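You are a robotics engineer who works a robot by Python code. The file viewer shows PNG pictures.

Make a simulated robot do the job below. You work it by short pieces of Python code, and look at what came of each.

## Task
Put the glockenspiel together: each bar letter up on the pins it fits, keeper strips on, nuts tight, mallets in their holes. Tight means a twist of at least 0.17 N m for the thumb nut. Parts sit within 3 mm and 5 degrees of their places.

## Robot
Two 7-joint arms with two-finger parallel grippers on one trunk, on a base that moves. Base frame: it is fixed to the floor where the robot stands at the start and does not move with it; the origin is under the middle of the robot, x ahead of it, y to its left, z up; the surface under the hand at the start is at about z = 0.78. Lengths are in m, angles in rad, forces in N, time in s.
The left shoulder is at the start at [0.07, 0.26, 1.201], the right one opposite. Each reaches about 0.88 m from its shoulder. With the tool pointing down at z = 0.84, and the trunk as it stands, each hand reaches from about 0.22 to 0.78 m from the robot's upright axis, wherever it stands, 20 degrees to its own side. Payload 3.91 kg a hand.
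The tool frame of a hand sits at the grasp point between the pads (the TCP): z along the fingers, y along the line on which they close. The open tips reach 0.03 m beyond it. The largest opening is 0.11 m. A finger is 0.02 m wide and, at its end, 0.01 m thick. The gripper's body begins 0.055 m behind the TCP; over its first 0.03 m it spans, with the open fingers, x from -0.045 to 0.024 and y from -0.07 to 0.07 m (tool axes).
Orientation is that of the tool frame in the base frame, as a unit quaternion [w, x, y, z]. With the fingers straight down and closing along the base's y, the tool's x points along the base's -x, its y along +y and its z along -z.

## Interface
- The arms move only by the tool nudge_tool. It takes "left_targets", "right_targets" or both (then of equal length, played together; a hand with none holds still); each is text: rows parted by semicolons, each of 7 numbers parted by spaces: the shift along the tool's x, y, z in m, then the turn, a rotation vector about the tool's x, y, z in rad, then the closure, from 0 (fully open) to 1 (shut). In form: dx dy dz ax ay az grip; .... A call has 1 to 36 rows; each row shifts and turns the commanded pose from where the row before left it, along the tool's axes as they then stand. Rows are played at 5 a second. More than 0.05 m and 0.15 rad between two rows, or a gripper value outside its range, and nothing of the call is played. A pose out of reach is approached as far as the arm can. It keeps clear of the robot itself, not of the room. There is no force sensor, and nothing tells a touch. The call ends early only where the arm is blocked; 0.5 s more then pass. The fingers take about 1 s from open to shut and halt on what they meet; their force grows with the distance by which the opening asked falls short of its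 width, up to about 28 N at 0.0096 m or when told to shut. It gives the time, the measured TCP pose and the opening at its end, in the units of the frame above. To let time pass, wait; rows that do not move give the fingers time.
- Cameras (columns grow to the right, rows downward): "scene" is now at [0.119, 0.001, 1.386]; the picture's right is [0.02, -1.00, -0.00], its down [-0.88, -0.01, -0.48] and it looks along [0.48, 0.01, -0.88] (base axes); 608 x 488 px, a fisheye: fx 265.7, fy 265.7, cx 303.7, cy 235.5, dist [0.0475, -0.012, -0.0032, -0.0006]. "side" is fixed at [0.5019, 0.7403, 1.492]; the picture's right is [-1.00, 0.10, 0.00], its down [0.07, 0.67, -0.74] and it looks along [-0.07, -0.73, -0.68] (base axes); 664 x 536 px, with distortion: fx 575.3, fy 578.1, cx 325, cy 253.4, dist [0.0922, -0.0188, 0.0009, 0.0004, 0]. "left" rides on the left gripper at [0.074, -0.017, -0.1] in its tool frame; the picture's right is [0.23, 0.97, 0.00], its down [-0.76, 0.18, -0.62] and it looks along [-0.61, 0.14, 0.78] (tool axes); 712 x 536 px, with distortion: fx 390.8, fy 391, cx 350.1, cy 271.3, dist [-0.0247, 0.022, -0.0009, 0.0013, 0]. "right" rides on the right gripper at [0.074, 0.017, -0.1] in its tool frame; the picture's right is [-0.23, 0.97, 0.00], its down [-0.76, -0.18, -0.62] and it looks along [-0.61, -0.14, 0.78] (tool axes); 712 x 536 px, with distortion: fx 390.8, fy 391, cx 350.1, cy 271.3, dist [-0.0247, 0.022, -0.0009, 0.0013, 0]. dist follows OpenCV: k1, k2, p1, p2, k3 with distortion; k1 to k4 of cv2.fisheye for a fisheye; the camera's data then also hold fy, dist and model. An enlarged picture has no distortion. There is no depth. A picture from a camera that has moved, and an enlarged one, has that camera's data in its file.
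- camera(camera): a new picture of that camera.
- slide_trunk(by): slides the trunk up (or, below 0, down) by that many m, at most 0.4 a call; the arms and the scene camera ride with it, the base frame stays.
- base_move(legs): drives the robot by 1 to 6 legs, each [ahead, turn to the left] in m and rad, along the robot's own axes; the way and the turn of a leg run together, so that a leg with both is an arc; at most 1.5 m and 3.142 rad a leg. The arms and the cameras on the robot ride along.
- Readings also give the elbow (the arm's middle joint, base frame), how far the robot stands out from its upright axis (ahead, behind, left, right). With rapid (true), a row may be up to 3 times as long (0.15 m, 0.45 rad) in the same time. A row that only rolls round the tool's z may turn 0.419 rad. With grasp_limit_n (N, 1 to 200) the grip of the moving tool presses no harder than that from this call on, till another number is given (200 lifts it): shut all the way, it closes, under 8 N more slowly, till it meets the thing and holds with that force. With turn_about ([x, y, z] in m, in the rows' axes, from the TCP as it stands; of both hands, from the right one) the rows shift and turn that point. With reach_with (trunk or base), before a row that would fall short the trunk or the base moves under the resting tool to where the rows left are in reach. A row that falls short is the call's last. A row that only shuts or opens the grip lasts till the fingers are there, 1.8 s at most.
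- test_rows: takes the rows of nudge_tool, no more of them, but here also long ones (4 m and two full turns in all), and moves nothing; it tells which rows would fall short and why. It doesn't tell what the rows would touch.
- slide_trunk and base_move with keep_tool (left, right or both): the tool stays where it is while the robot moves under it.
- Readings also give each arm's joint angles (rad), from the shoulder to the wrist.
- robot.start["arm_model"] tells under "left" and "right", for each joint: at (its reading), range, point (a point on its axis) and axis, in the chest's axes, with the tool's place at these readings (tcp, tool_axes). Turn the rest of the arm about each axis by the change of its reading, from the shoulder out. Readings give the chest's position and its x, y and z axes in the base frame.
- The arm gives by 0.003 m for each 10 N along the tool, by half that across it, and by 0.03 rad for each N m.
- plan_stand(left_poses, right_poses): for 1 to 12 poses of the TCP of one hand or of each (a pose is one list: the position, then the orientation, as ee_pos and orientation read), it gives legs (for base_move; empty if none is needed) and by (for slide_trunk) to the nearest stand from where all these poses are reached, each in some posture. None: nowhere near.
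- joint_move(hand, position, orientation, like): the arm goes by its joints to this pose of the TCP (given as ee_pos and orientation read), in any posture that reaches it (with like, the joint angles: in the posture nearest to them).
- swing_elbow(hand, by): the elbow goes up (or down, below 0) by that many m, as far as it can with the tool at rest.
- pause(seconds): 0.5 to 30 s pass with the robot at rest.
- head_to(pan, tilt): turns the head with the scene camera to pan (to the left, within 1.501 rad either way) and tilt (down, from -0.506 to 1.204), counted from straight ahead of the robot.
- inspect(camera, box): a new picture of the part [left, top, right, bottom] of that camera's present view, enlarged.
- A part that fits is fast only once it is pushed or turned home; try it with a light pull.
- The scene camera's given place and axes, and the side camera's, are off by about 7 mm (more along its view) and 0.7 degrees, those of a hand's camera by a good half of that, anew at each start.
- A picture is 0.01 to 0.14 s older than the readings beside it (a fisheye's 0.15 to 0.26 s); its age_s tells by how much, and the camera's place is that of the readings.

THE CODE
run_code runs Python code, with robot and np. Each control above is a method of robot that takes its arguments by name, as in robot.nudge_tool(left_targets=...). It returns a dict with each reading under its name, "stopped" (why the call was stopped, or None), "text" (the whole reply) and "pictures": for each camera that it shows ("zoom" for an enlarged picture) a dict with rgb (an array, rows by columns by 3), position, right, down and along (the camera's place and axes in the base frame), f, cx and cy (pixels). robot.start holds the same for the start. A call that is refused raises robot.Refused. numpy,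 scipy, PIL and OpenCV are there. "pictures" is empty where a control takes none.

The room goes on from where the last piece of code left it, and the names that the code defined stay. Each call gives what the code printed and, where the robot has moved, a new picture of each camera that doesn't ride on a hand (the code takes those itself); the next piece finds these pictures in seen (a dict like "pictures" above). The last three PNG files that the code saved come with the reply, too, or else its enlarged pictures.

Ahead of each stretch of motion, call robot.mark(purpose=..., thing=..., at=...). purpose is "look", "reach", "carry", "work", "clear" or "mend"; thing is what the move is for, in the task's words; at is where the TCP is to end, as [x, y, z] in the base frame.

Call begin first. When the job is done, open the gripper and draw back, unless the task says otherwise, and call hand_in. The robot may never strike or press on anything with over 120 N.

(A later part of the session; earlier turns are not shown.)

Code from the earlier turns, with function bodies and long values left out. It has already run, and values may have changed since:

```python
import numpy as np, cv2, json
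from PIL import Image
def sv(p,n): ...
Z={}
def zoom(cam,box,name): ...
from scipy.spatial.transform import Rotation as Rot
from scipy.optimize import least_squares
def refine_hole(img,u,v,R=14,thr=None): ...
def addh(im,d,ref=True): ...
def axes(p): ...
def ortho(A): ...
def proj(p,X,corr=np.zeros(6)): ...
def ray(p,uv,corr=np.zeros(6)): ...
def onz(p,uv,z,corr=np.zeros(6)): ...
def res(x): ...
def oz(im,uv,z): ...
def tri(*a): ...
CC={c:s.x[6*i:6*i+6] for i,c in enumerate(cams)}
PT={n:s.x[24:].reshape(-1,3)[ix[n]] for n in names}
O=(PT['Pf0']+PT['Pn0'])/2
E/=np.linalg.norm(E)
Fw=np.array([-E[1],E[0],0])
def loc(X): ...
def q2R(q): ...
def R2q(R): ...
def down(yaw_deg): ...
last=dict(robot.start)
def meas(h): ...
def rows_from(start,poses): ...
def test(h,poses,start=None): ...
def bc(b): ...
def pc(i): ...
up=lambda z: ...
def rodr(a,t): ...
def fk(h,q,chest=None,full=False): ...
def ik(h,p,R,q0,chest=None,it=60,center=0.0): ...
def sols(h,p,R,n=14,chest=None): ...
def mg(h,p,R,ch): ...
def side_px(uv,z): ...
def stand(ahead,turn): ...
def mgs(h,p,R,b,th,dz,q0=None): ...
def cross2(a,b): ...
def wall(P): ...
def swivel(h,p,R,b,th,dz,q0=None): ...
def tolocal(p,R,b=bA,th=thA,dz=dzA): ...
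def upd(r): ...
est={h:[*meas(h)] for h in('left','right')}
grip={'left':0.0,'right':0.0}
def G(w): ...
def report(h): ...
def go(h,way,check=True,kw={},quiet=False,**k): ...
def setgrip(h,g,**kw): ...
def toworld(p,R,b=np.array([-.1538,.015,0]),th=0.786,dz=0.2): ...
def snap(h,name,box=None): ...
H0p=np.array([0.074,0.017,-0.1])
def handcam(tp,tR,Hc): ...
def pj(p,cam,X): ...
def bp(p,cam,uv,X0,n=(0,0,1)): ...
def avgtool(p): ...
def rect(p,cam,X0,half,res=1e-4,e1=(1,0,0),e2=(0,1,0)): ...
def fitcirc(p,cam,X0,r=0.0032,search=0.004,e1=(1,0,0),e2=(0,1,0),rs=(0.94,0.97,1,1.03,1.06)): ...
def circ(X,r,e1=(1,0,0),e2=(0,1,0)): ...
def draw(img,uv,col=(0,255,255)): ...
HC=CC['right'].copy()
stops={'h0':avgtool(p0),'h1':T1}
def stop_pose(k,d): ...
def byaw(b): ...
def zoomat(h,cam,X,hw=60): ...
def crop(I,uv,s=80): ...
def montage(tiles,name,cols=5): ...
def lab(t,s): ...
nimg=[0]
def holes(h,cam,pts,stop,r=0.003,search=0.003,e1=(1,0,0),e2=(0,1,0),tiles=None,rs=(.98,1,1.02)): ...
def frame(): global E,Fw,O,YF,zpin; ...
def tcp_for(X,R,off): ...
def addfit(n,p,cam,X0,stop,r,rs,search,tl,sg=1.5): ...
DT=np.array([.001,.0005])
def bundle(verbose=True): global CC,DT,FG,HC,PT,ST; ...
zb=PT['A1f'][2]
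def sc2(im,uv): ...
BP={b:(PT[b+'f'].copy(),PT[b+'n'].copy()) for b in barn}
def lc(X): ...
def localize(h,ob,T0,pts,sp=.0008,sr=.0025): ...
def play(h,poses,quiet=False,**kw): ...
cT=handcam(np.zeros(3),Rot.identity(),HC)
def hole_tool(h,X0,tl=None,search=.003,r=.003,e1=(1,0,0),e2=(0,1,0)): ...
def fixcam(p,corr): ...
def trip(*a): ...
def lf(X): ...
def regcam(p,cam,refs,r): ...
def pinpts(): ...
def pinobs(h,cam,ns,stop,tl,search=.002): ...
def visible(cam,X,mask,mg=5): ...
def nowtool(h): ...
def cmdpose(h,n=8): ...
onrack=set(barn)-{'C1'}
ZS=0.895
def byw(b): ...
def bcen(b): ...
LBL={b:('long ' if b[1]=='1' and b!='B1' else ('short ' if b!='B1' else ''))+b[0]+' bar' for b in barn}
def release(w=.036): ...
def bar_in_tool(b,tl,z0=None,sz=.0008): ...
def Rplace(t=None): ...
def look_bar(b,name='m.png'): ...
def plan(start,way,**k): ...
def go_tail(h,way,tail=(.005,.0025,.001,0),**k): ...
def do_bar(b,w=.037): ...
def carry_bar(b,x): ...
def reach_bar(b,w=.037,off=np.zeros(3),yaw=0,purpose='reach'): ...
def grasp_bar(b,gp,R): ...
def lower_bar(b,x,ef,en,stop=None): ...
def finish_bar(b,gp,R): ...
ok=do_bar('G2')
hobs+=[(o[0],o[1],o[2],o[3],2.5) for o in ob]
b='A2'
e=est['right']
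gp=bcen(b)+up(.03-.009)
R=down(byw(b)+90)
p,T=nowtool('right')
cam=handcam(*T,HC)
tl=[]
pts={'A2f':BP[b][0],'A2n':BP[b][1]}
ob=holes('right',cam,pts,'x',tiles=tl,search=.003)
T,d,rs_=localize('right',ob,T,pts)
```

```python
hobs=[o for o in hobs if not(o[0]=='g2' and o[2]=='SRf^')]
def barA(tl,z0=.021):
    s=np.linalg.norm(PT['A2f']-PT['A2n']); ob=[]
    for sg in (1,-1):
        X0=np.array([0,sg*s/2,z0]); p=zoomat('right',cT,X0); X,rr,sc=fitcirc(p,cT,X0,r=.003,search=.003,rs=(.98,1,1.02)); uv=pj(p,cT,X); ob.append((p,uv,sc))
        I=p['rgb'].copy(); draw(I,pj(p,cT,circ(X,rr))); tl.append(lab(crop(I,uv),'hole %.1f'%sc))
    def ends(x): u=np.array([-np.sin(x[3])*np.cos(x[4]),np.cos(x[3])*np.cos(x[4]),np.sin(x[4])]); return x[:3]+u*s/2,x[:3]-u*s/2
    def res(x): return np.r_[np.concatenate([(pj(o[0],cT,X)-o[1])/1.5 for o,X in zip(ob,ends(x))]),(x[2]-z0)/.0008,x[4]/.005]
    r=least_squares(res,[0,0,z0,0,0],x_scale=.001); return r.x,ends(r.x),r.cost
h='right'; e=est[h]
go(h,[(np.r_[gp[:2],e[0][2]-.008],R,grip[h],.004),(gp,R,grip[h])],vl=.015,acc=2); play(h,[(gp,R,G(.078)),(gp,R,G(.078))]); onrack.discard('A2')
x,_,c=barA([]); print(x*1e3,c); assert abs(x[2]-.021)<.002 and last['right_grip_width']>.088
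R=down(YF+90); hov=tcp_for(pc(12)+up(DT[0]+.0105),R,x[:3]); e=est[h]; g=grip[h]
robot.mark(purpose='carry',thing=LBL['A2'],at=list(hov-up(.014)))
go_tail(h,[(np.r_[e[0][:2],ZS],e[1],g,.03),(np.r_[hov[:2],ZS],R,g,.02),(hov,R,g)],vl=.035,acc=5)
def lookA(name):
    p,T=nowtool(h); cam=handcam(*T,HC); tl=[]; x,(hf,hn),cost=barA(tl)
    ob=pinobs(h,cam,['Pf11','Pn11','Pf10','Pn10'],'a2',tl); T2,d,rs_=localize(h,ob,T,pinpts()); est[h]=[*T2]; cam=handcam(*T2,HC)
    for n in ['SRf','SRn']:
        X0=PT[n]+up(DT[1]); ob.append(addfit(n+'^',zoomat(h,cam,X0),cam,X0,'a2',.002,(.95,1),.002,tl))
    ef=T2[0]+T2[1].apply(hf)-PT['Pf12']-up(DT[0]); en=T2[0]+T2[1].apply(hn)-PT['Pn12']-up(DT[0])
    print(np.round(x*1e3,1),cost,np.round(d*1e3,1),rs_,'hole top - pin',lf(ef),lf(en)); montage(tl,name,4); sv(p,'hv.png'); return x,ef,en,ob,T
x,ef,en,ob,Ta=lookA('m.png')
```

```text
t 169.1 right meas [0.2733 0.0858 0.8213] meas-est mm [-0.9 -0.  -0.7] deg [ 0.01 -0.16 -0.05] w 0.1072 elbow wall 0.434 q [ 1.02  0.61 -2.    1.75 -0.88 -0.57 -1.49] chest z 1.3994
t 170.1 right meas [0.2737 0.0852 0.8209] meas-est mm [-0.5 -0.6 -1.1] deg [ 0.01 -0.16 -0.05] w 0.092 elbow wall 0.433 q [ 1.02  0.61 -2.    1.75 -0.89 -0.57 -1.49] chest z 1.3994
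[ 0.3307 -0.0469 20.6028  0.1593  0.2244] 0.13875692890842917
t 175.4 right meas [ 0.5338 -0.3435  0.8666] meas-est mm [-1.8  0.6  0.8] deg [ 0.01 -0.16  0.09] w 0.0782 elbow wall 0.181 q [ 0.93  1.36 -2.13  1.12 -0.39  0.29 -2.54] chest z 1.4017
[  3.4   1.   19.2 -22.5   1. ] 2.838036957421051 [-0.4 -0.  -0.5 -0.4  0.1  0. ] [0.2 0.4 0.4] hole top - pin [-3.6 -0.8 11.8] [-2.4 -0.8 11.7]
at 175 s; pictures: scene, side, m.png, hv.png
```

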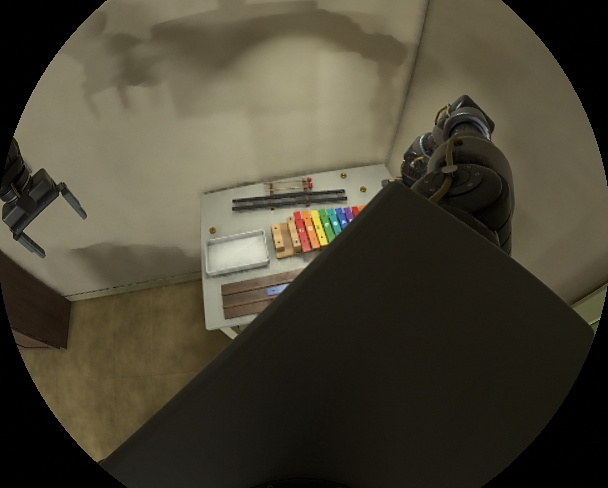

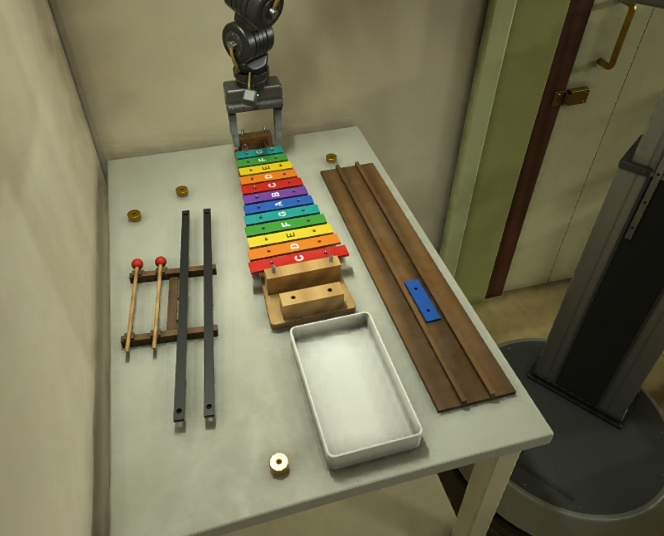

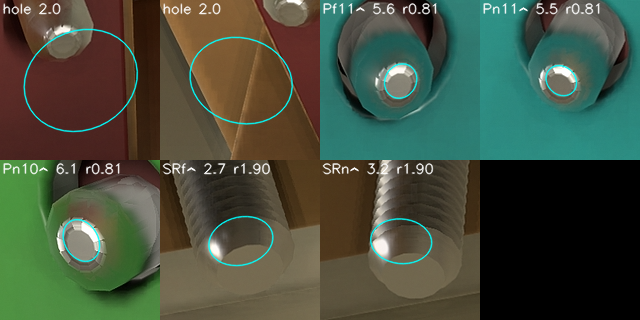

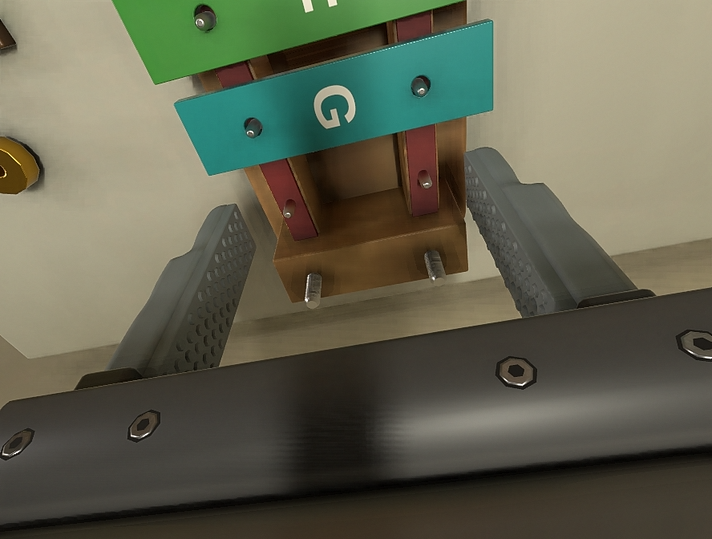

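```python
zoom('side',[385,265,465,335],'m1'); zoom('scene',[250,265,305,315],'m2'); zoom('side',[225,120,345,220],'a')
```

```text
m1 (536, 664, 3) 4439.0 -435.7 -88.4
m2 (608, 608, 3) 2268.1 536.3 -175.0
a (536, 664, 3) 3116.9 547.9 716.0
at 175 s; pictures: m1.png, m2.png, a.png
```

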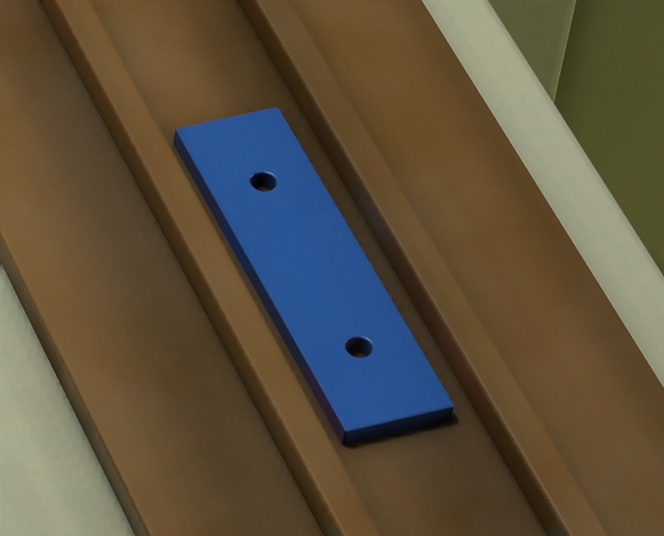

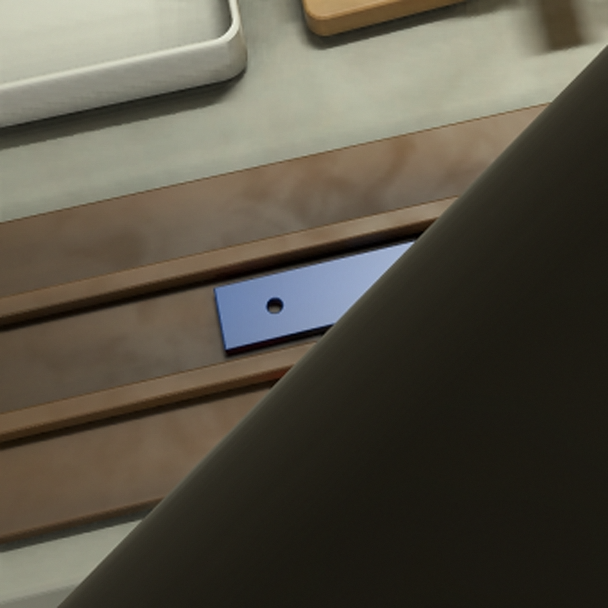

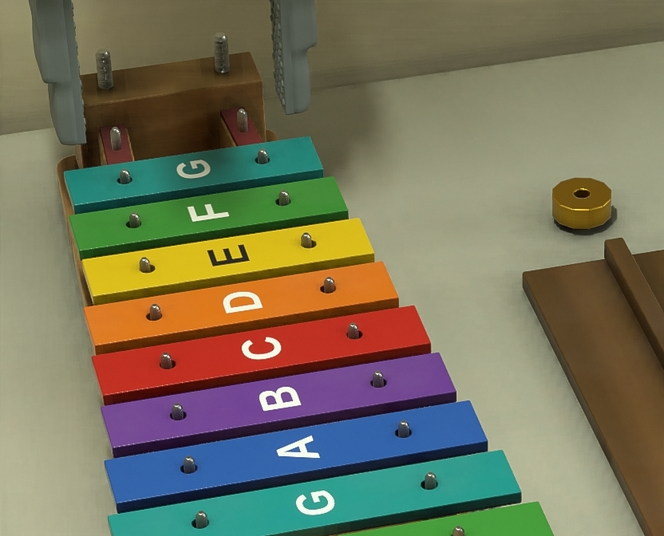

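```python
cs_=fixcam(Z['m1'],CC['side']); cc_=fixcam(Z['m2'],CC['scene'])
uvs=[refine_hole(Z['m1']['rgb'],263,182,22),refine_hole(Z['m1']['rgb'],359,347,22)]; uvc=refine_hole(Z['m2']['rgb'],275,305)
Xl=trip((Z['m1'],cs_,uvs[1]),(Z['m2'],cc_,uvc)); print('left hole',Xl)
for z in (.790,.792,.794):
    a=[bp(Z['m1'],cs_,q,[0,0,z]) for q in uvs]; print(z,a,np.linalg.norm(a[0]-a[1]))
zA=.792; a=[bp(Z['m1'],cs_,q,[0,0,zA]) for q in uvs]; cA=(a[0]+a[1])/2; uA=(a[1]-a[0])/np.linalg.norm(a[1]-a[0]); print(cA,np.degrees(np.arctan2(uA[1],uA[0])))
print('rail edges',[lf(bp(Z['m1'],cs_,q,[0,0,zb-.005])-cA)[1] for q in [(45,0),(75,0),(322,536),(355,536),(243,0),(275,0)]])
# collision points of the hand in tool axes
HP=np.array([[x,y,z] for x in(-.045,.024) for y in(-.07,.07) for z in(-.055,-.085)]+[[x,y,z] for x,z in((.088,-.085),(.112,-.116),(.085,-.14)) for y in(-.003,.043)]+[[.05*np.cos(t),.05*np.sin(t),z] for t in np.linspace(0,6.28,8,endpoint=False) for z in(-.12,-.19)])
def ground(P):
    e=(P-O)@E; f=(P-O)@Fw; z=np.full(len(P),.781)
    z[(f<-.258)|(e<-.39)]=0; z[(f>-.245)&(f<-.125)&(e>-.245)&(e<.31)]=.797
    z[(f>-.095)&(f<.05)&(e>-.35)&(e<-.11)]=.81; z[(abs(f)<.095)&(e>-.115)&(e<.43)]=.838; z[(abs(f)<.065)&(abs(e+.03)<.02)]=.855
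    return z
print('table corner local',lf(np.array([.152,.351,0])-O),'bar local',lf(cA-O))
def pose_tilt(yaw,t): return down(yaw)*Rot.from_euler('y',t,degrees=True)   # t>0: fingers swing toward the camera side, camera up
def clearance(p,R): P=p+R.apply(HP); return (P[:,2]-ground(P)).min()
bA=np.array([-.1538,.015,0]); thA=.786
def reach(p,R,dz,n=3):
    best=(-9,None)
    for q0 in [np.array([1.0,.6,-1.9,1.8,-.8,-.5,j]) for j in(-2,0,2)]+[np.array([.3,.5,-1.2,1.5,0,0,j]) for j in(-2,0,2)]:
        m,q=mgs('right',p,R,bA,thA,dz,q0)
        if m>best[0]: best=(m,q)
    return best
yA=np.degrees(np.arctan2(uA[1],uA[0]))-90
for yaw in (yA,yA+180):
    for t in (-45,-35,35,45,55):
        R=pose_tilt(yaw,t); p=cA-R.apply([0,0,.025]); m,q=reach(p,R,.2); print('pick',round(yaw),t,'cam z %.3f'%(p+R.apply(H0p))[2],'clear %.3f'%clearance(p,R),'margin %.2f'%m,np.round(q,2))
```

```text
left hole [0.2672 0.1248 0.7918]
0.79 [array([0.2761, 0.0732, 0.79  ]), array([0.2665, 0.1233, 0.79  ])] 0.050972410872722064
0.792 [array([0.2768, 0.0751, 0.792 ]), array([0.2672, 0.1251, 0.792 ])] 0.05082699770430861
0.794 [array([0.2774, 0.077 , 0.794 ]), array([0.2679, 0.1268, 0.794 ])] 0.05068158453589516
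[0.272  0.1001 0.792 ] 100.84126976621042
rail edges [np.float64(27.9), np.float64(21.3), np.float64(29.1), np.float64(22.7), np.float64(-15.6), np.float64(-22.7)]
table corner local [-379.4 -256.3 -833.3] bar local [-111.4 -182.   -41.3]
pick 11 -45 cam z 0.828 clear 0.051 margin 0.39 [-0.3  -0.01 -0.55  1.65  1.08 -0.56  0.1 ]
pick 11 -35 cam z 0.852 clear 0.063 margin 0.47 [ 0.6   0.57 -1.92  1.79  0.37 -1.54  2.02]
pick 11 35 cam z 0.937 clear 0.018 margin 0.20 [ 0.85  0.51 -1.54  1.06 -1.27  0.16  2.62]
pick 11 45 cam z 0.933 clear -0.021 margin 0.18 [ 0.93  0.35 -1.82  0.69 -1.29  0.59  2.43]
pick 11 55 cam z 0.924 clear -0.037 margin 0.09 [ 0.95  0.18 -2.47  0.47 -0.91  1.3   2.64]
pick 191 -45 cam z 0.828 clear -0.030 margin 0.35 [ 0.98  0.37 -2.    0.82 -1.11  0.69 -0.54]
pick 191 -35 cam z 0.852 clear -0.006 margin 0.38 [ 0.96  0.52 -1.8   1.13 -1.09  0.31 -0.4 ]
pick 191 35 cam z 0.937 clear 0.074 margin 0.47 [ 0.59  0.58 -1.8   1.8  -0.06 -1.54 -0.8 ]
pick 191 45 cam z 0.933 clear 0.069 margin 0.33 [ 0.68  0.47 -1.99  1.72 -0.29 -1.68 -0.41]
pick 191 55 cam z 0.924 clear 0.061 margin 0.18 [ 0.66  0.37 -2.04  1.61 -0.47 -1.82 -0.18]
at 175 s; pictures: none, as the robot has not moved
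```

```python
def rackpt(e): return O*[1,1,0]+E*e+Fw*(-.1795)+up(.796)
for e_ in (-.2,-.11,0,.12):
  for yaw in (100,280):
    for t in (-65,70):
        R=pose_tilt(yaw,t); p=rackpt(e_)+up(.013)-R.apply([0,0,.025]); c=clearance(p,R)
        o=[reach(p,R,dz) for dz in(.2,.1)]
        print(e_,yaw,t,'clear %.3f'%c,'wrist',np.round(p+R.apply([0,0,-.19]),2),' | '.join('%.2f %s'%(m,np.round(q,2)) for m,q in o))
```

```text
-0.2 100 -65 clear -0.030 wrist [ 0.29 -0.    0.9 ] 1.06 [ 0.29  0.76 -1.37  1.46  0.19  0.22  0.62] | 0.67 [-0.06  0.76 -0.62  1.84 -0.35 -0.02  0.47]
-0.2 100 70 clear 0.013 wrist [0.22 0.39 0.88] -0.05 [ 0.7  -0.35 -0.87  0.03  0.   -1.85 -0.35] | -0.06 [ 0.77 -0.4  -1.16  0.03  0.66 -2.01 -1.06]
-0.2 280 -65 clear -0.014 wrist [0.23 0.38 0.9 ] -0.04 [ 0.59 -0.21 -0.86  0.43 -0.01 -2.01  2.81] | -0.07 [ 0.77 -0.4  -1.25  0.03  0.95 -2.01  1.8 ]
-0.2 280 70 clear 0.013 wrist [ 0.29 -0.01  0.88] 0.67 [ 0.44  0.72 -1.74  1.35  0.54  0.3  -2.33] | 0.58 [ 0.48  0.93 -1.63  1.78  0.38  0.09 -2.43]
-0.11 100 -65 clear -0.030 wrist [ 0.31 -0.09  0.9 ] 1.04 [ 0.18  0.9  -1.37  1.48  0.28  0.36  0.62] | 0.65 [ 0.21  1.11 -1.34  1.87  0.23  0.16  0.64]
-0.11 100 70 clear 0.013 wrist [0.24 0.3  0.88] 0.01 [ 0.62 -0.17 -0.68  0.22 -0.45 -2.    0.06] | -0.03 [ 1.03 -0.4   2.16  0.67  1.47  1.41 -2.29]
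-0.11 280 -65 clear -0.014 wrist [0.24 0.29 0.9 ] 0.01 [ 0.56 -0.23 -1.16  0.19  0.86 -1.99  2.  ] | -0.19 [ 1.18 -0.39 -2.57  0.84 -1.47  0.79 -1.55]
-0.11 280 70 clear 0.013 wrist [ 0.31 -0.1   0.88] 0.66 [ 0.33  0.86 -1.71  1.36  0.61  0.43 -2.34] | 0.55 [ 0.34  1.09 -1.59  1.8   0.44  0.26 -2.46]
0 100 -65 clear -0.030 wrist [ 0.33 -0.2   0.9 ] 1.11 [ 0.    1.02 -1.29  1.4   0.35  0.58  0.63] | 0.72 [ 0.16  1.28 -1.52  1.79  0.46  0.41  0.67]
0 100 70 clear 0.013 wrist [0.26 0.19 0.88] 0.09 [ 0.76 -0.31  1.84  0.5   1.34  1.13 -2.39] | -0.10 [ 1.18 -0.13 -2.57  1.22 -1.47  0.51  1.88]
0 280 -65 clear -0.030 wrist [0.26 0.18 0.9 ] -0.11 [ 0.36  0.28 -1.16  1.12  0.49 -2.01  2.42] | -0.04 [ 1.22 -0.06 -2.57  1.35 -1.47  0.42 -1.17]
0 280 70 clear 0.013 wrist [ 0.33 -0.21  0.88] 0.72 [ 0.16  0.97 -1.64  1.26  0.74  0.65 -2.28] | 0.57 [ 0.16  1.24 -1.56  1.72  0.57  0.51 -2.43]
0.12 100 -65 clear -0.030 wrist [ 0.35 -0.32  0.9 ] 0.90 [-0.17  1.06 -1.24  1.16  0.56  0.88  0.77] | 0.85 [-0.26  1.35 -1.24  1.59  0.62  0.71  0.75]
0.12 100 70 clear 0.013 wrist [0.28 0.07 0.88] 0.00 [ 0.43 -0.4   1.09  1.01  1.36  0.39 -2.67] | -0.05 [ 1.16  0.17 -2.57  1.54 -1.47  0.23  2.08]
0.12 280 -65 clear -0.030 wrist [0.28 0.06 0.9 ] -0.00 [ 0.92  0.14 -2.57  1.09 -1.47  0.11 -1.29] | -0.02 [ 1.19  0.23 -2.57  1.64 -1.47  0.15 -1.01]
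0.12 280 70 clear 0.013 wrist [ 0.35 -0.33  0.88] 0.54 [-0.11  0.96 -1.39  0.93  0.93  0.98 -2.08] | 0.65 [-0.13  1.3  -1.43  1.48  0.82  0.8  -2.27]
at 175 s; pictures: none, as the robot has not moved
```

```python
h='right'; Rp=pose_tilt(yA+180,48); zfl=.787
gpA=tcp_for(np.r_[cA[:2],zfl+.0003]+Fw*.001,Rp,[-.01,0,.03]); barT=Rp.inv().apply(cA-up(.0025)-gpA); nT=Rp.inv().apply([0,0,1.]); print('bar centre in tool',barT)
Rr=pose_tilt(55,-60); nW=Rr.apply(nT); print('blank-side normal at set-down',nW,'turned',np.degrees(np.arccos(nW[2])))
wT=np.cross([0,1.,0],nT); low=min((Rr.apply(barT+s*wT*.01225+k*nT*.0025) for s in(1,-1) for k in(1,-1)),key=lambda v:v[2])
fall=nW*[1,1,0]; fall/=np.linalg.norm(fall); print('falls toward',lf(fall)/1e3)
edge=rackpt(-.111)-fall*.012; relA=edge+up(.0005)-low
P=relA+Rr.apply(HP); print('clear',clearance(relA,Rr),'camera pts',[lf(q-O*[1,1,0]).tolist() for q in P[8:14]])
print('lowest finger corner',min((relA+Rr.apply([sx*.01,0,.03]))[2] for sx in(1,-1)))
for p_,R_ in ((gpA,Rp),(relA,Rr)): print(reach(p_,R_,.2))
est[h]=[*cmdpose(h)]; e=est[h]; print(e[0],meas(h)[0])
way1=[(np.r_[e[0][:2],ZS],e[1],grip[h],.025),(gpA+up(.085),Rp,G(.107),.04),(gpA+up(.022),Rp,G(.107))]
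def tilt_roll(k): return pose_tilt(0,0)
def dirpose(az,tilt,roll):  # tool axis leaning by tilt toward azimuth az; roll 0 = camera up
    return pose_tilt(az+180,tilt)*Rot.from_euler('z',roll,degrees=True)
print((dirpose(yA,48,0).inv()*Rp).magnitude(),(dirpose(55,60,180).inv()*Rr).magnitude())
mid=(gpA+relA)/2
flip=[(gpA+up(.03),Rp,1.,.015)]+[(gpA+(relA-gpA)*s+up(z),dirpose(yA+(55-yA)*min(1,s*1.3),48+12*s,180*s),1.,.02) for s,z in((.33,.06),(.66,.06))]+[(relA+up(.025),Rr,1.,.012),(relA,Rr,1.)]
a=plan((*e,0),way1); b_=plan((gpA,Rp,1.),flip); print(len(a),len(b_),'min clear',min(clearance(p,R) for p,R,g in a),[round(clearance(p,R),3) for p,R,g in b_])
seq=a[2::3]+[a[-1],(gpA,Rp,0)]+b_[1::2]+[b_[-1]]; print(len(seq),robot.test_rows(right_targets=rows_from(e,seq))['text'])
```

```text
bar centre in tool [-0.009  -0.      0.0278]
blank-side normal at set-down [-0.5455 -0.7791 -0.309 ] turned 108.0
falls toward [ 0.7064 -0.7078 -0.    ]
clear 0.02470699177067881 camera pts [[-13.1, -273.4, 781.3], [-45.7, -305.9, 781.3], [14.3, -300.9, 776.0], [-18.2, -333.4, 776.0], [19.5, -306.0, 811.4], [-13.1, -338.5, 811.4]]
lowest finger corner 0.791331347423661
(np.float64(0.27619112347776653), array([ 0.6747,  0.4524, -1.9698,  1.7123, -0.4202, -1.7309, -0.3005]))
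(np.float64(0.8012278748542294), array([-0.2519,  0.5828, -0.9351,  1.6688,  0.6649, -0.2223,  0.4758]))
[ 0.5351 -0.3444  0.8666] [ 0.5338 -0.3435  0.8666]
0.0 4.0125770192081414e-16
17 24 min clear 0.09069221579409514 [np.float64(0.08), np.float64(0.1), np.float64(0.099), np.float64(0.094), np.float64(0.089), np.float64(0.085), np.float64(0.08), np.float64(0.075), np.float64(0.085), np.float64(0.08), np.float64(0.075), np.float64(0.09), np.float64(0.078), np.float64(0.067), np.float64(0.071), np.float64(0.074), np.float64(0.06), np.float64(0.048), np.float64(0.053), np.float64(0.042), np.float64(0.065), np.float64(0.053), np.float64(0.032), np.float64(0.025)]
20 right hand would fall short: row 4, 5, 6 (row 4: joint 5, 7 at its end (1 is at the shoulder); short by 0.009 m and 0.035 rad; another posture of the arm reaches the last pose; with reach_with the robot looks for a place from which the rows are in reach)
at 175 s; pictures: scene, side
```

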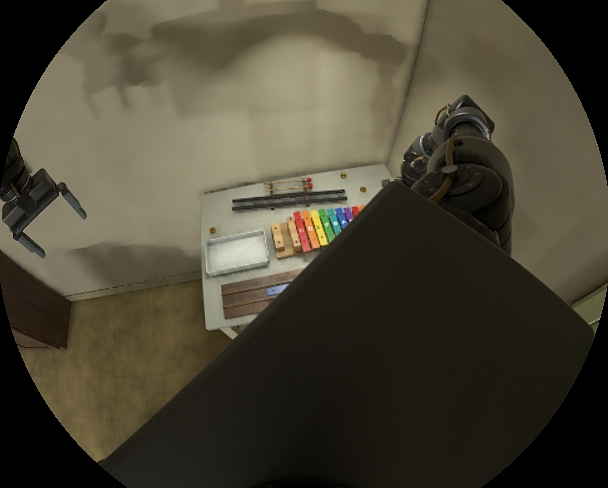

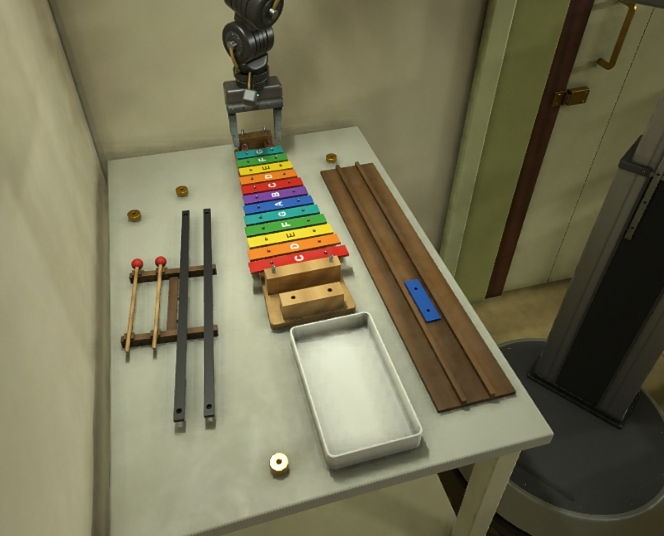

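```python
fch=(cA-O)@Fw+.0028   # channel centre
def rackground(P):
    f=(P-O)@Fw-fch; z=np.full(len(P),.787); z[(abs(f)>.0165)&(abs(f)<.027)]=.796; return z
def fingerpts(w): return np.array([[x*(1 if z>.008 else 1.3),s*(w/2+t),z] for s in(1,-1) for t in(0,.005,.01) for x in(-.01,-.005,0,.005,.01) for z in np.arange(-.04,.0301,.002)])
def fclear(p,R,w): P=p+R.apply(fingerpts(w)); return (P[:,2]-rackground(P)).min()
print('pick',fclear(gpA,Rp,.107),fclear(gpA,Rp,.092))
for sh in (.012,.006,0,-.004):
    edge=O*[1,1,0]+E*(-.111)+Fw*fch+up(.796)-fall*sh; rel=edge+up(.0005)-low; print(sh,fclear(rel,Rr,.092),fclear(rel,Rr,.107),clearance(rel,Rr))
def chk(poses,start):
    s=poses if len(poses)<=36 else poses[1::2]+[poses[-1]]
    return robot.test_rows(right_targets=rows_from(start,s))['text'][:150]
for midp,midR in [([.36,-.03,.90],down(200)),([.33,.05,.90],pose_tilt(190,10)),([.34,.02,.89],pose_tilt(180,15))]:
    way1=[(np.r_[e[0][:2],ZS],e[1],grip[h],.025),(np.array(midp),midR,G(.107),.08),(gpA+up(.06),Rp,G(.107),.03),(gpA+up(.022),Rp,G(.107))]
    a=plan((*e,0),way1); print(len(a),chk(a,e),chk(a[1::2]+[a[-1],(gpA,Rp,0)]+b_[1::2]+[b_[-1]],e))
```

```text
pick 0.00029999999999996696 0.00029999999999996696
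0.012 0.0023313474236609233 0.004331347423660925 0.02470699177067881
0.006 -0.0016686525763390803 0.003331347423660924 0.02470699177067881
0 -0.004668652576339083 -0.0006686525763390794 0.02470699177067881
-0.004 -0.004668652576339083 -0.002668652576339081 0.02470699177067881
20 right hand would fall short: row 16, 17, 18 (row 16: joint 3, 5 at its end (1 is at the shoulder); short by 0.006 m and 0.035 rad; another posture of  right hand would fall short: row 8, 9, 10, 11, 12, 13, 14, 15, 16, 17, 18, 21, 22, 23, 24, 25 (row 8: joint 3, 5 at its end (1 is at the shoulder); sh
20 right hand would fall short: row 17, 18 (row 17: joint 3, 5 at its end (1 is at the shoulder); short by 0.018 m and 0.14 rad; another posture of the a right hand would fall short: row 9, 10, 11, 12, 13, 14, 15, 16, 17, 18, 21, 22, 23, 24, 25 (row 9: joint 3, 5 at its end (1 is at the shoulder); short
21 right hand would fall short: row 17, 18, 19 (row 17: joint 3, 5 at its end (1 is at the shoulder); short by 0.007 m and 0.035 rad; another posture of  right hand would fall short: row 9, 10, 11, 12, 13, 14, 15, 16, 17, 18, 21, 22, 23, 24, 25 (row 9: joint 3, 5 at its end (1 is at the shoulder); short
at 175 s; pictures: scene, side
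```

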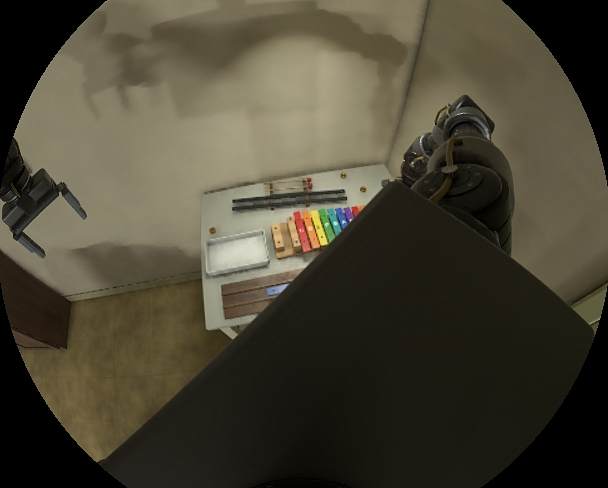

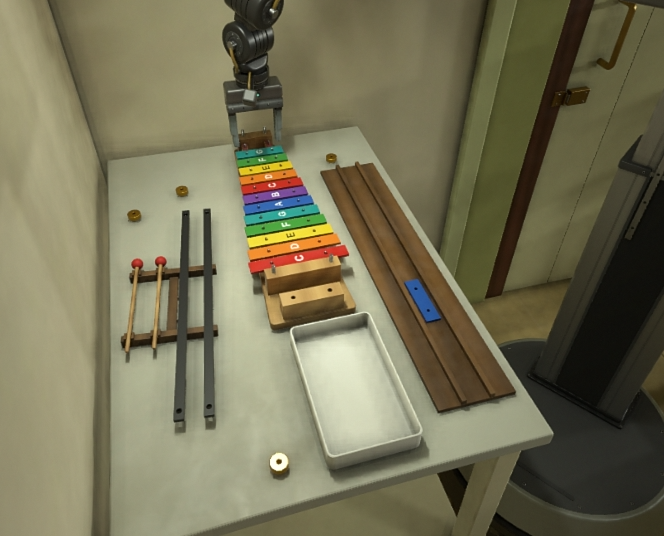

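```python
def ikpath(poses,q,dz=.2,b=None,th=None,center=.15):
    out=[]
    for p,R,*_ in poses:
        Rz=Rot.from_euler('z',-(thA if th is None else th)); q,er,m=ik('right',Rz.apply(p-(bA if b is None else b)),Rz*R,q,np.array([0,0,1.2+dz]),it=16,center=center)
        P=fk('right',q,[0,0,1.2+dz],True)[2]; out.append((q.copy(),er,m,Rz.inv().apply(P[3])+(bA if b is None else b)))
    return out
Rp=dirpose(yA,45,180); gpA=tcp_for(np.r_[cA[:2],zfl+.0003],Rp,[.01,0,.03]); barT=Rp.inv().apply(cA-up(.0025)-gpA); nT=Rp.inv().apply([0,0,1.])
Rr=dirpose(100,66,0); nW=Rr.apply(nT); print(barT,'turned',np.degrees(np.arccos(nW[2])))
wT=np.cross([0,1.,0],nT); low=min((Rr.apply(barT+s*wT*.01225+k*nT*.0025) for s in(1,-1) for k in(1,-1)),key=lambda v:v[2])
relA=O*[1,1,0]+E*(-.10)+Fw*fch+up(.7965)-low; print('clear',fclear(gpA,Rp,.107),clearance(gpA,Rp),fclear(relA,Rr,.092),clearance(relA,Rr))
for sg in (1,-1):
    way1=[(np.r_[e[0][:2],ZS],e[1],grip[h],.025),(np.array([.40,-.08,.90]),dirpose(90,30,sg*30),G(.107),.06),(np.array([.33,.04,.89]),dirpose(55,42,sg*105),G(.107),.06),(gpA+up(.06),Rp,G(.107),.03),(gpA+up(.022),Rp,G(.107))]
    a=plan((*e,0),way1)
    flip=[(gpA+up(.03),Rp,1.,.015)]+[(gpA+(relA-gpA)*s+up(z),dirpose(yA+(100-yA)*s,45+21*s*s,sg*180*(1-s)),1.,.03) for s,z in((.33,.05),(.66,.055))]+[(relA+up(.025),Rr,1.,.012),(relA,Rr,1.)]
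    b_=plan((gpA,Rp,1.),flip)
    print(sg,len(a),len(b_),chk(a,e),'|',chk(a[1::2]+[a[-1],(gpA,Rp,0)]+b_[1::2]+[b_[-1]],e),'clear',min(clearance(p,R) for p,R,g in a+b_))
    for o in ikpath(a+b_,np.array(last['right_joint angles']))[::5]: print('   ',np.round(o[0],2),'%.4f %.2f wall %.2f'%(o[1],o[2],wall(o[3])),np.round(o[3],2))
```

```text
[0.0084 0.     0.0284] turned 111.0
clear 0.00029999999999996696 0.05650458146424486 0.004349780434601547 0.01294830407855363
1 38 35 every row is in reach | every row is in reach clear 0.01294830407855363
    [ 0.88  1.39 -2.01  1.14 -0.46  0.27 -2.58] 0.0000 0.42 wall 0.17 [ 0.39 -0.33  1.33]
    [ 0.63  1.48 -1.6   1.64 -0.39  0.11 -2.03] 0.0000 0.88 wall 0.15 [ 0.37 -0.36  1.35]
    [ 0.36  1.38 -1.43  1.88 -0.03 -0.13 -1.42] 0.0000 0.63 wall 0.16 [ 0.37 -0.35  1.31]
    [ 0.17  1.27 -1.3   1.97  0.2  -0.36 -0.89] 0.0000 0.55 wall 0.16 [ 0.35 -0.35  1.26]
    [ 0.05  1.07 -1.19  2.04  0.39 -0.68 -0.48] 0.0000 0.47 wall 0.18 [ 0.32 -0.33  1.2 ]
    [-0.13  0.78 -1.07  2.03  0.85 -0.79 -0.4 ] 0.0000 0.48 wall 0.22 [ 0.24 -0.31  1.11]
    [-0.31  0.33 -0.74  1.98  1.08 -0.72 -0.4 ] 0.0000 0.38 wall 0.30 [ 0.09 -0.25  1.05]
    [-0.34 -0.1  -0.47  1.88  1.13 -0.59 -0.2 ] 0.0000 0.31 wall 0.41 [-0.03 -0.16  1.04]
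    [-0.34 -0.02 -0.52  1.81  1.09 -0.58 -0.16] 0.0000 0.38 wall 0.39 [-0.01 -0.17  1.03]
    [-0.37  0.2  -0.63  1.89  0.93 -0.61 -0.54] 0.0000 0.54 wall 0.32 [ 0.04 -0.24  1.04]
    [-0.34  0.47 -0.75  1.97  0.76 -0.68 -0.85] 0.0000 0.54 wall 0.25 [ 0.12 -0.29  1.06]
    [-0.26  0.7  -0.92  1.94  0.64 -0.49 -1.16] 0.0000 0.58 wall 0.21 [ 0.2  -0.32  1.1 ]
    [-0.13  0.89 -1.08  1.91  0.48 -0.33 -1.52] 0.0000 0.60 wall 0.20 [ 0.26 -0.33  1.14]
    [-0.02  0.94 -1.23  1.71  0.45  0.07 -1.99] 0.0000 0.80 wall 0.20 [ 0.29 -0.32  1.15]
    [ 0.22  0.97 -1.48  1.54  0.39  0.36 -2.45] 0.0000 0.56 wall 0.22 [ 0.33 -0.29  1.17]
-1 23 22 right hand would fall short: row 12, 13, 14, 15 (row 12: joint 3, 7 at its end (1 is at the shoulder); short by 0.021 m and 0.14 rad; another posture  | right hand would fall short: row 6, 7, 8, 9, 10, 11, 12, 14, 18, 19, 20, 21, 22, 23, 24, 25 (row 6: joint 3, 7 at its end (1 is at the shoulder); shor clear 0.01294830407855363
    [ 0.88  1.39 -2.01  1.14 -0.47  0.27 -2.58] 0.0000 0.42 wall 0.17 [ 0.39 -0.33  1.33]
    [ 0.63  1.5  -1.65  1.69 -0.3   0.03 -2.65] 0.0000 0.35 wall 0.15 [ 0.37 -0.36  1.35]
    [ 0.59  1.3  -1.72  2.    0.09 -0.47 -3.  ] 0.0396 0.00 wall 0.18 [ 0.38 -0.32  1.29]
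    [ 1.16  0.72 -2.57  2.1   1.01 -1.05 -3.  ] 0.3110 0.00 wall 0.39 [ 0.43 -0.1   1.26]
    [ 0.19  0.42 -0.96  1.84 -1.47 -1.96 -3.  ] 0.0731 0.00 wall 0.38 [ 0.23 -0.15  1.05]
    [ 0.45  0.51 -1.43  1.82 -1.27 -1.79 -2.94] 0.0000 0.06 wall 0.39 [ 0.3  -0.12  1.09]
    [ 1.    0.33 -2.46  1.95 -1.21 -1.69 -1.52] 0.0000 0.11 wall 0.52 [0.36 0.01 1.18]
    [ 0.99  0.22 -2.57  1.85 -1.47 -2.01 -0.13] 0.1420 0.00 wall 0.55 [0.34 0.05 1.17]
    [ 0.9   0.12 -2.57  1.55 -1.47 -2.01  1.11] 0.3302 0.00 wall 0.57 [0.3  0.06 1.15]
at 175 s; pictures: scene, side
```

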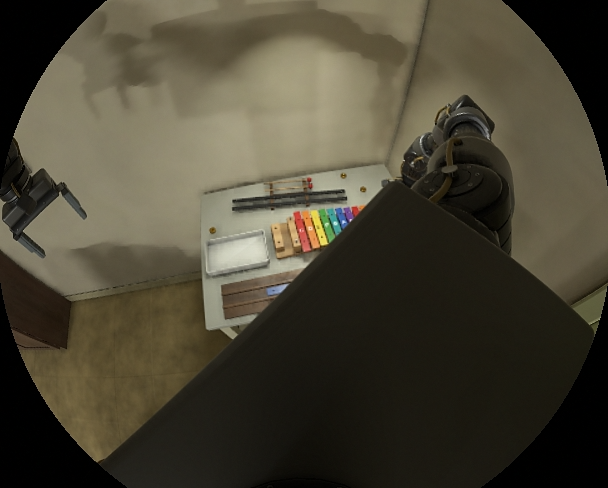

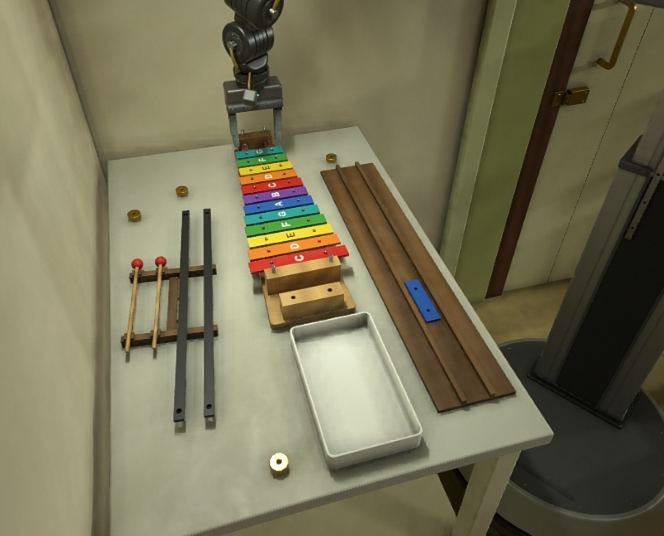

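```python
p,T=nowtool(h); cam=handcam(*T,HC); tl=[]
ob=pinobs(h,cam,['Pf11','Pn11','Pn10','Pf12','Pn12'],'a2',tl); T2,d,rs_=localize(h,ob,T,pinpts()); cam=handcam(*T2,HC); print(d*1e3,rs_)
SZ={}; t2=[]
for n in ['SRf','SRn']:
    X0=PT[n]+up(DT[1]); p=zoomat(h,cam,X0); SZ[n]=p; I=np.clip(p['rgb']*1.7,0,255).astype(np.uint8); draw(I,pj(p,cam,circ(X0,.002))); draw(I,pj(p,cam,circ(X0-up(.016),.003)),(255,0,255)); uv=pj(p,cam,X0-up(.006)); print(n,pj(p,cam,X0),uv); t2.append(cv2.resize(crop(I,uv,130),None,fx=1.5,fy=1.5))
montage(t2,'m.png'); montage(tl,'m2.png')
```

```text
[-0.3043 -0.0346 -0.6979  1.6896  0.4963  1.1113] [1.3 1.4 0.4 2.5 2.3]
SRf [354.5627 264.2955] [336.5987 202.3817]
SRn [351.9009 265.8366] [358.3284 202.36  ]
at 175 s; pictures: m.png, m2.png
```

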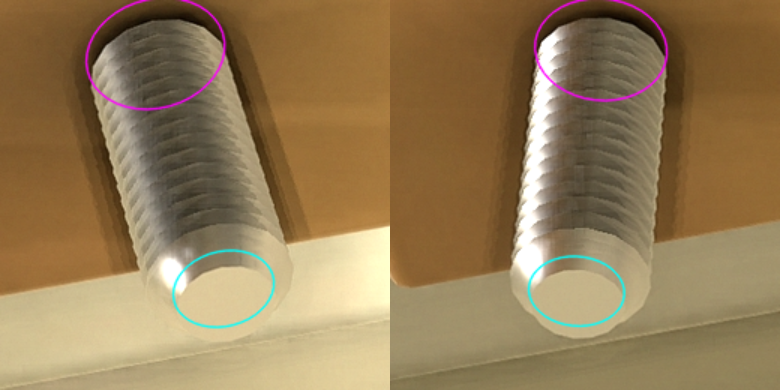

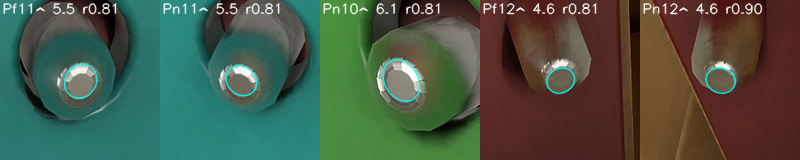

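```python
stops['a2']=T; hobs+=[(o[0],o[1],o[2],o[3],3.0) for o in ob]
for n,uv in (('SRf',(356.6,272.3)),('SRn',(351.9,274.5))):
    nimg[0]+=1; im='z%d'%nimg[0]; Z[im]={k:SZ[n][k] for k in('f','cx','cy')}; hobs.append(('a2',im,n+'^',np.array(uv),2.0))
bundle(); print(frame(),YF)
for n in ['SLf','SLn','SRf','SRn','MHf','MHn']: print(n,lf(PT[n]-O))
print('stud spans',np.linalg.norm(PT['SLf']-PT['SRf']),np.linalg.norm(PT['SLn']-PT['SRn']),'keepers',np.linalg.norm(PT['KfL']-PT['KfR']),np.linalg.norm(PT['KnL']-PT['KnR']))
sg=1; e=est[h]
way1=[(np.r_[e[0][:2],ZS],e[1],grip[h],.025),(np.array([.40,-.08,.90]),dirpose(90,30,sg*30),G(.107),.06),(np.array([.33,.04,.89]),dirpose(55,42,sg*105),G(.107),.06),(gpA+up(.06),Rp,G(.107),.03),(gpA+up(.025),Rp,G(.107))]
robot.mark(purpose='mend',thing=LBL['A2'],at=list(gpA))
poses=plan((*e,grip[h]),way1,va=.149,acc=2.5); print(len(poses),chk(poses,e)); play(h,poses)
p,T=nowtool(h); cam=handcam(*T,HC); I=p['rgb'].copy()
for s in(1,-1): draw(I,pj(p,cam,circ(cA+uA*s*.0254,.003)))
Image.fromarray(I).save('hv.png'); zoom('side',[375,235,495,335],'a')
```

```text
cost 40.2416394670308 HC [-0.7927  2.4328 10.5644  2.4838 -5.8619 -5.8697] sd [0.24   0.3143 0.5587 1.6159 1.4408 1.094 ] FG [ 9.6998  0.7626 29.9706] DT [1.3642 1.1732]
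{'h0': array([ 0.2,  0.1,  1. ,  0.7, -1.5,  0.7]), 'h1': array([-0.2,  0. ,  0.4, -0.3,  0. ,  1.1]), 'h2': array([ 0.6, -0.3,  0.1,  0.2,  0.8, -0.3]), 'h4': array([-0.2,  0.2, -0.1,  1.6, -0.5,  0.3]), 'g2': array([-0.3,  0. , -0.8, -0.9, -0.4, -0.8]), 'a2': array([ 0. ,  0.1, -0.3,  0.5,  0.3,  0.8])}
C1f [0.2978 0.2749 0.8012] [0.5064 0.4543 0.6798]
C1n [0.2052 0.2578 0.8012] [0.5436 0.4633 0.6758]
Pf0 [0.5171 0.0305 0.8336] [0.3968 0.3694 0.6988]
Pn0 [0.4244 0.014  0.8336] [0.3849 0.3521 0.6992]
Pf12 [ 0.5609 -0.3393  0.8337] [0.4556 0.4573 0.6986]
Pn12 [ 0.5108 -0.3483  0.8337] [0.4508 0.4527 0.6992]
0.03098453024170471 190.08579785783644
SLf [-29.1  48.6  18.3]
SLn [-28.9 -48.5  18.3]
SRf [400.5  23.7  18.3]
SRn [400.8 -23.8  18.3]
MHf [-86.   30.1  -2.4]
MHn [-85.9 -29.8  -2.4]
stud spans 0.4303207618295642 0.43037781308801976 keepers 0.43052674441652466 0.4303584404519493
36 every row is in reach
t 183.1 right meas [0.2576 0.0978 0.8411] meas-est mm [-0.5  0.4  0.5] deg [ 0.12  0.28 -0.1 ] w 0.1073 elbow wall 0.398 q [-0.3  -0.   -0.58  1.76  1.17 -0.62 -0.02] chest z 1.4023
a (536, 664, 3) 3109.1 -258.5 98.7
at 183 s; pictures: scene, side, hv.png, a.png
```

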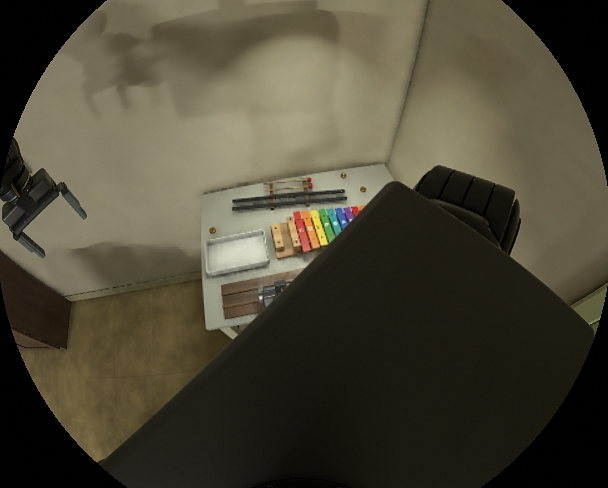

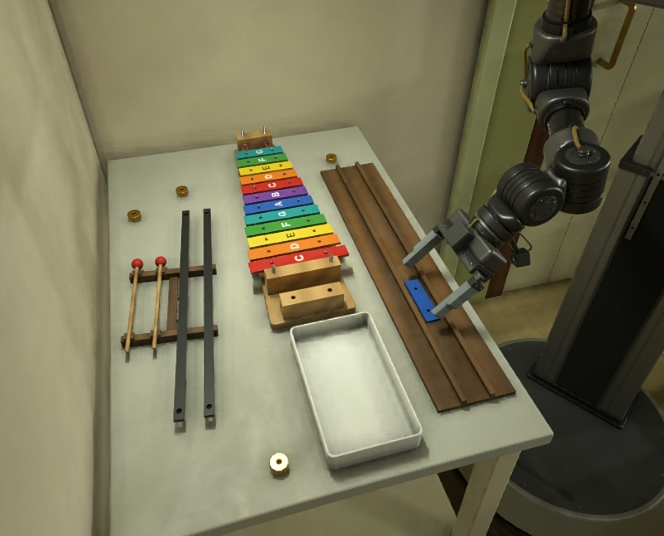

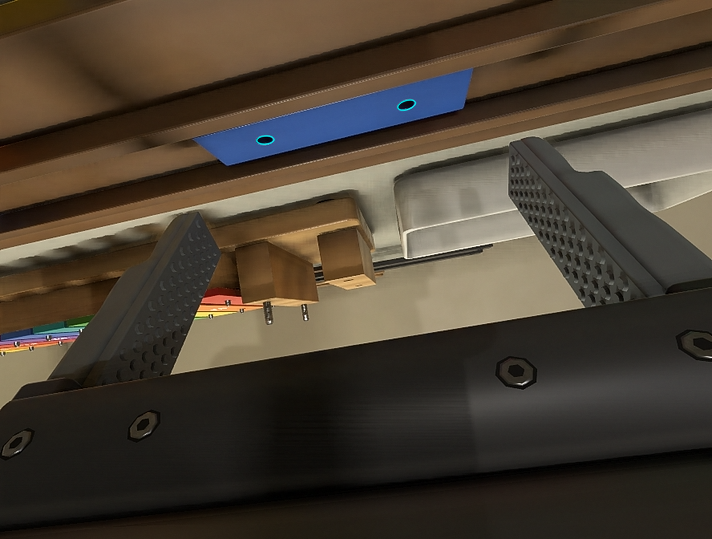

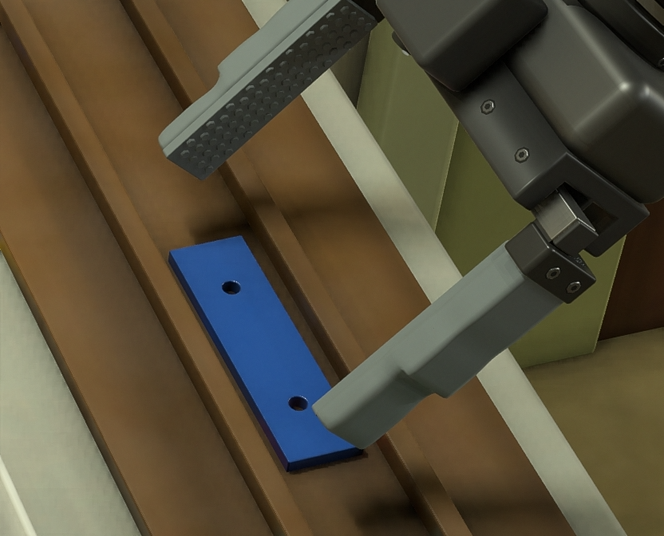

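```python
tl=[]; pts={'a':cA-uA*.0254,'b':cA+uA*.0254}; ob=holes(h,cam,pts,'x',tiles=tl,search=.004); montage(tl,'m.png')
cs_=fixcam(Z['m1'],CC['side'])
Xs=[trip((Z[o[1]],cam,o[3]),(Z['m1'],cs_,q)) for o,q in zip(ob,uvs)]; print(Xs,np.linalg.norm(Xs[0]-Xs[1]))
cA2=(Xs[0]+Xs[1])/2; est[h]=[*T]
gpA=tcp_for(cA2-up(.0047),Rp,[.0097,0,.03]); print(gpA,T[0])
go(h,[(np.r_[gpA[:2],T[0][2]-.008],Rp,grip[h],.004),(gpA,Rp,grip[h])],vl=.01,acc=2)
zoom('side',[385,265,465,335],'a'); p=snap(h,'hv',[150,80,560,300])
```

```text
[array([0.2768, 0.0749, 0.792 ]), array([0.2672, 0.1249, 0.7921])] 0.05092677991680267
[0.2579 0.0972 0.8154] [0.2577 0.0978 0.841 ]
t 184.4 right meas [0.259  0.0958 0.8164] meas-est mm [ 1.1 -1.4  1. ] deg [ 0.09 -0.5  -0.14] w 0.1072 elbow wall 0.397 q [-0.29  0.   -0.57  1.66  1.1  -0.58  0.1 ] chest z 1.4023
a (536, 664, 3) 4439.0 -435.7 -88.4
at 184 s; pictures: scene, side, m.png, a.png, hv.png
```

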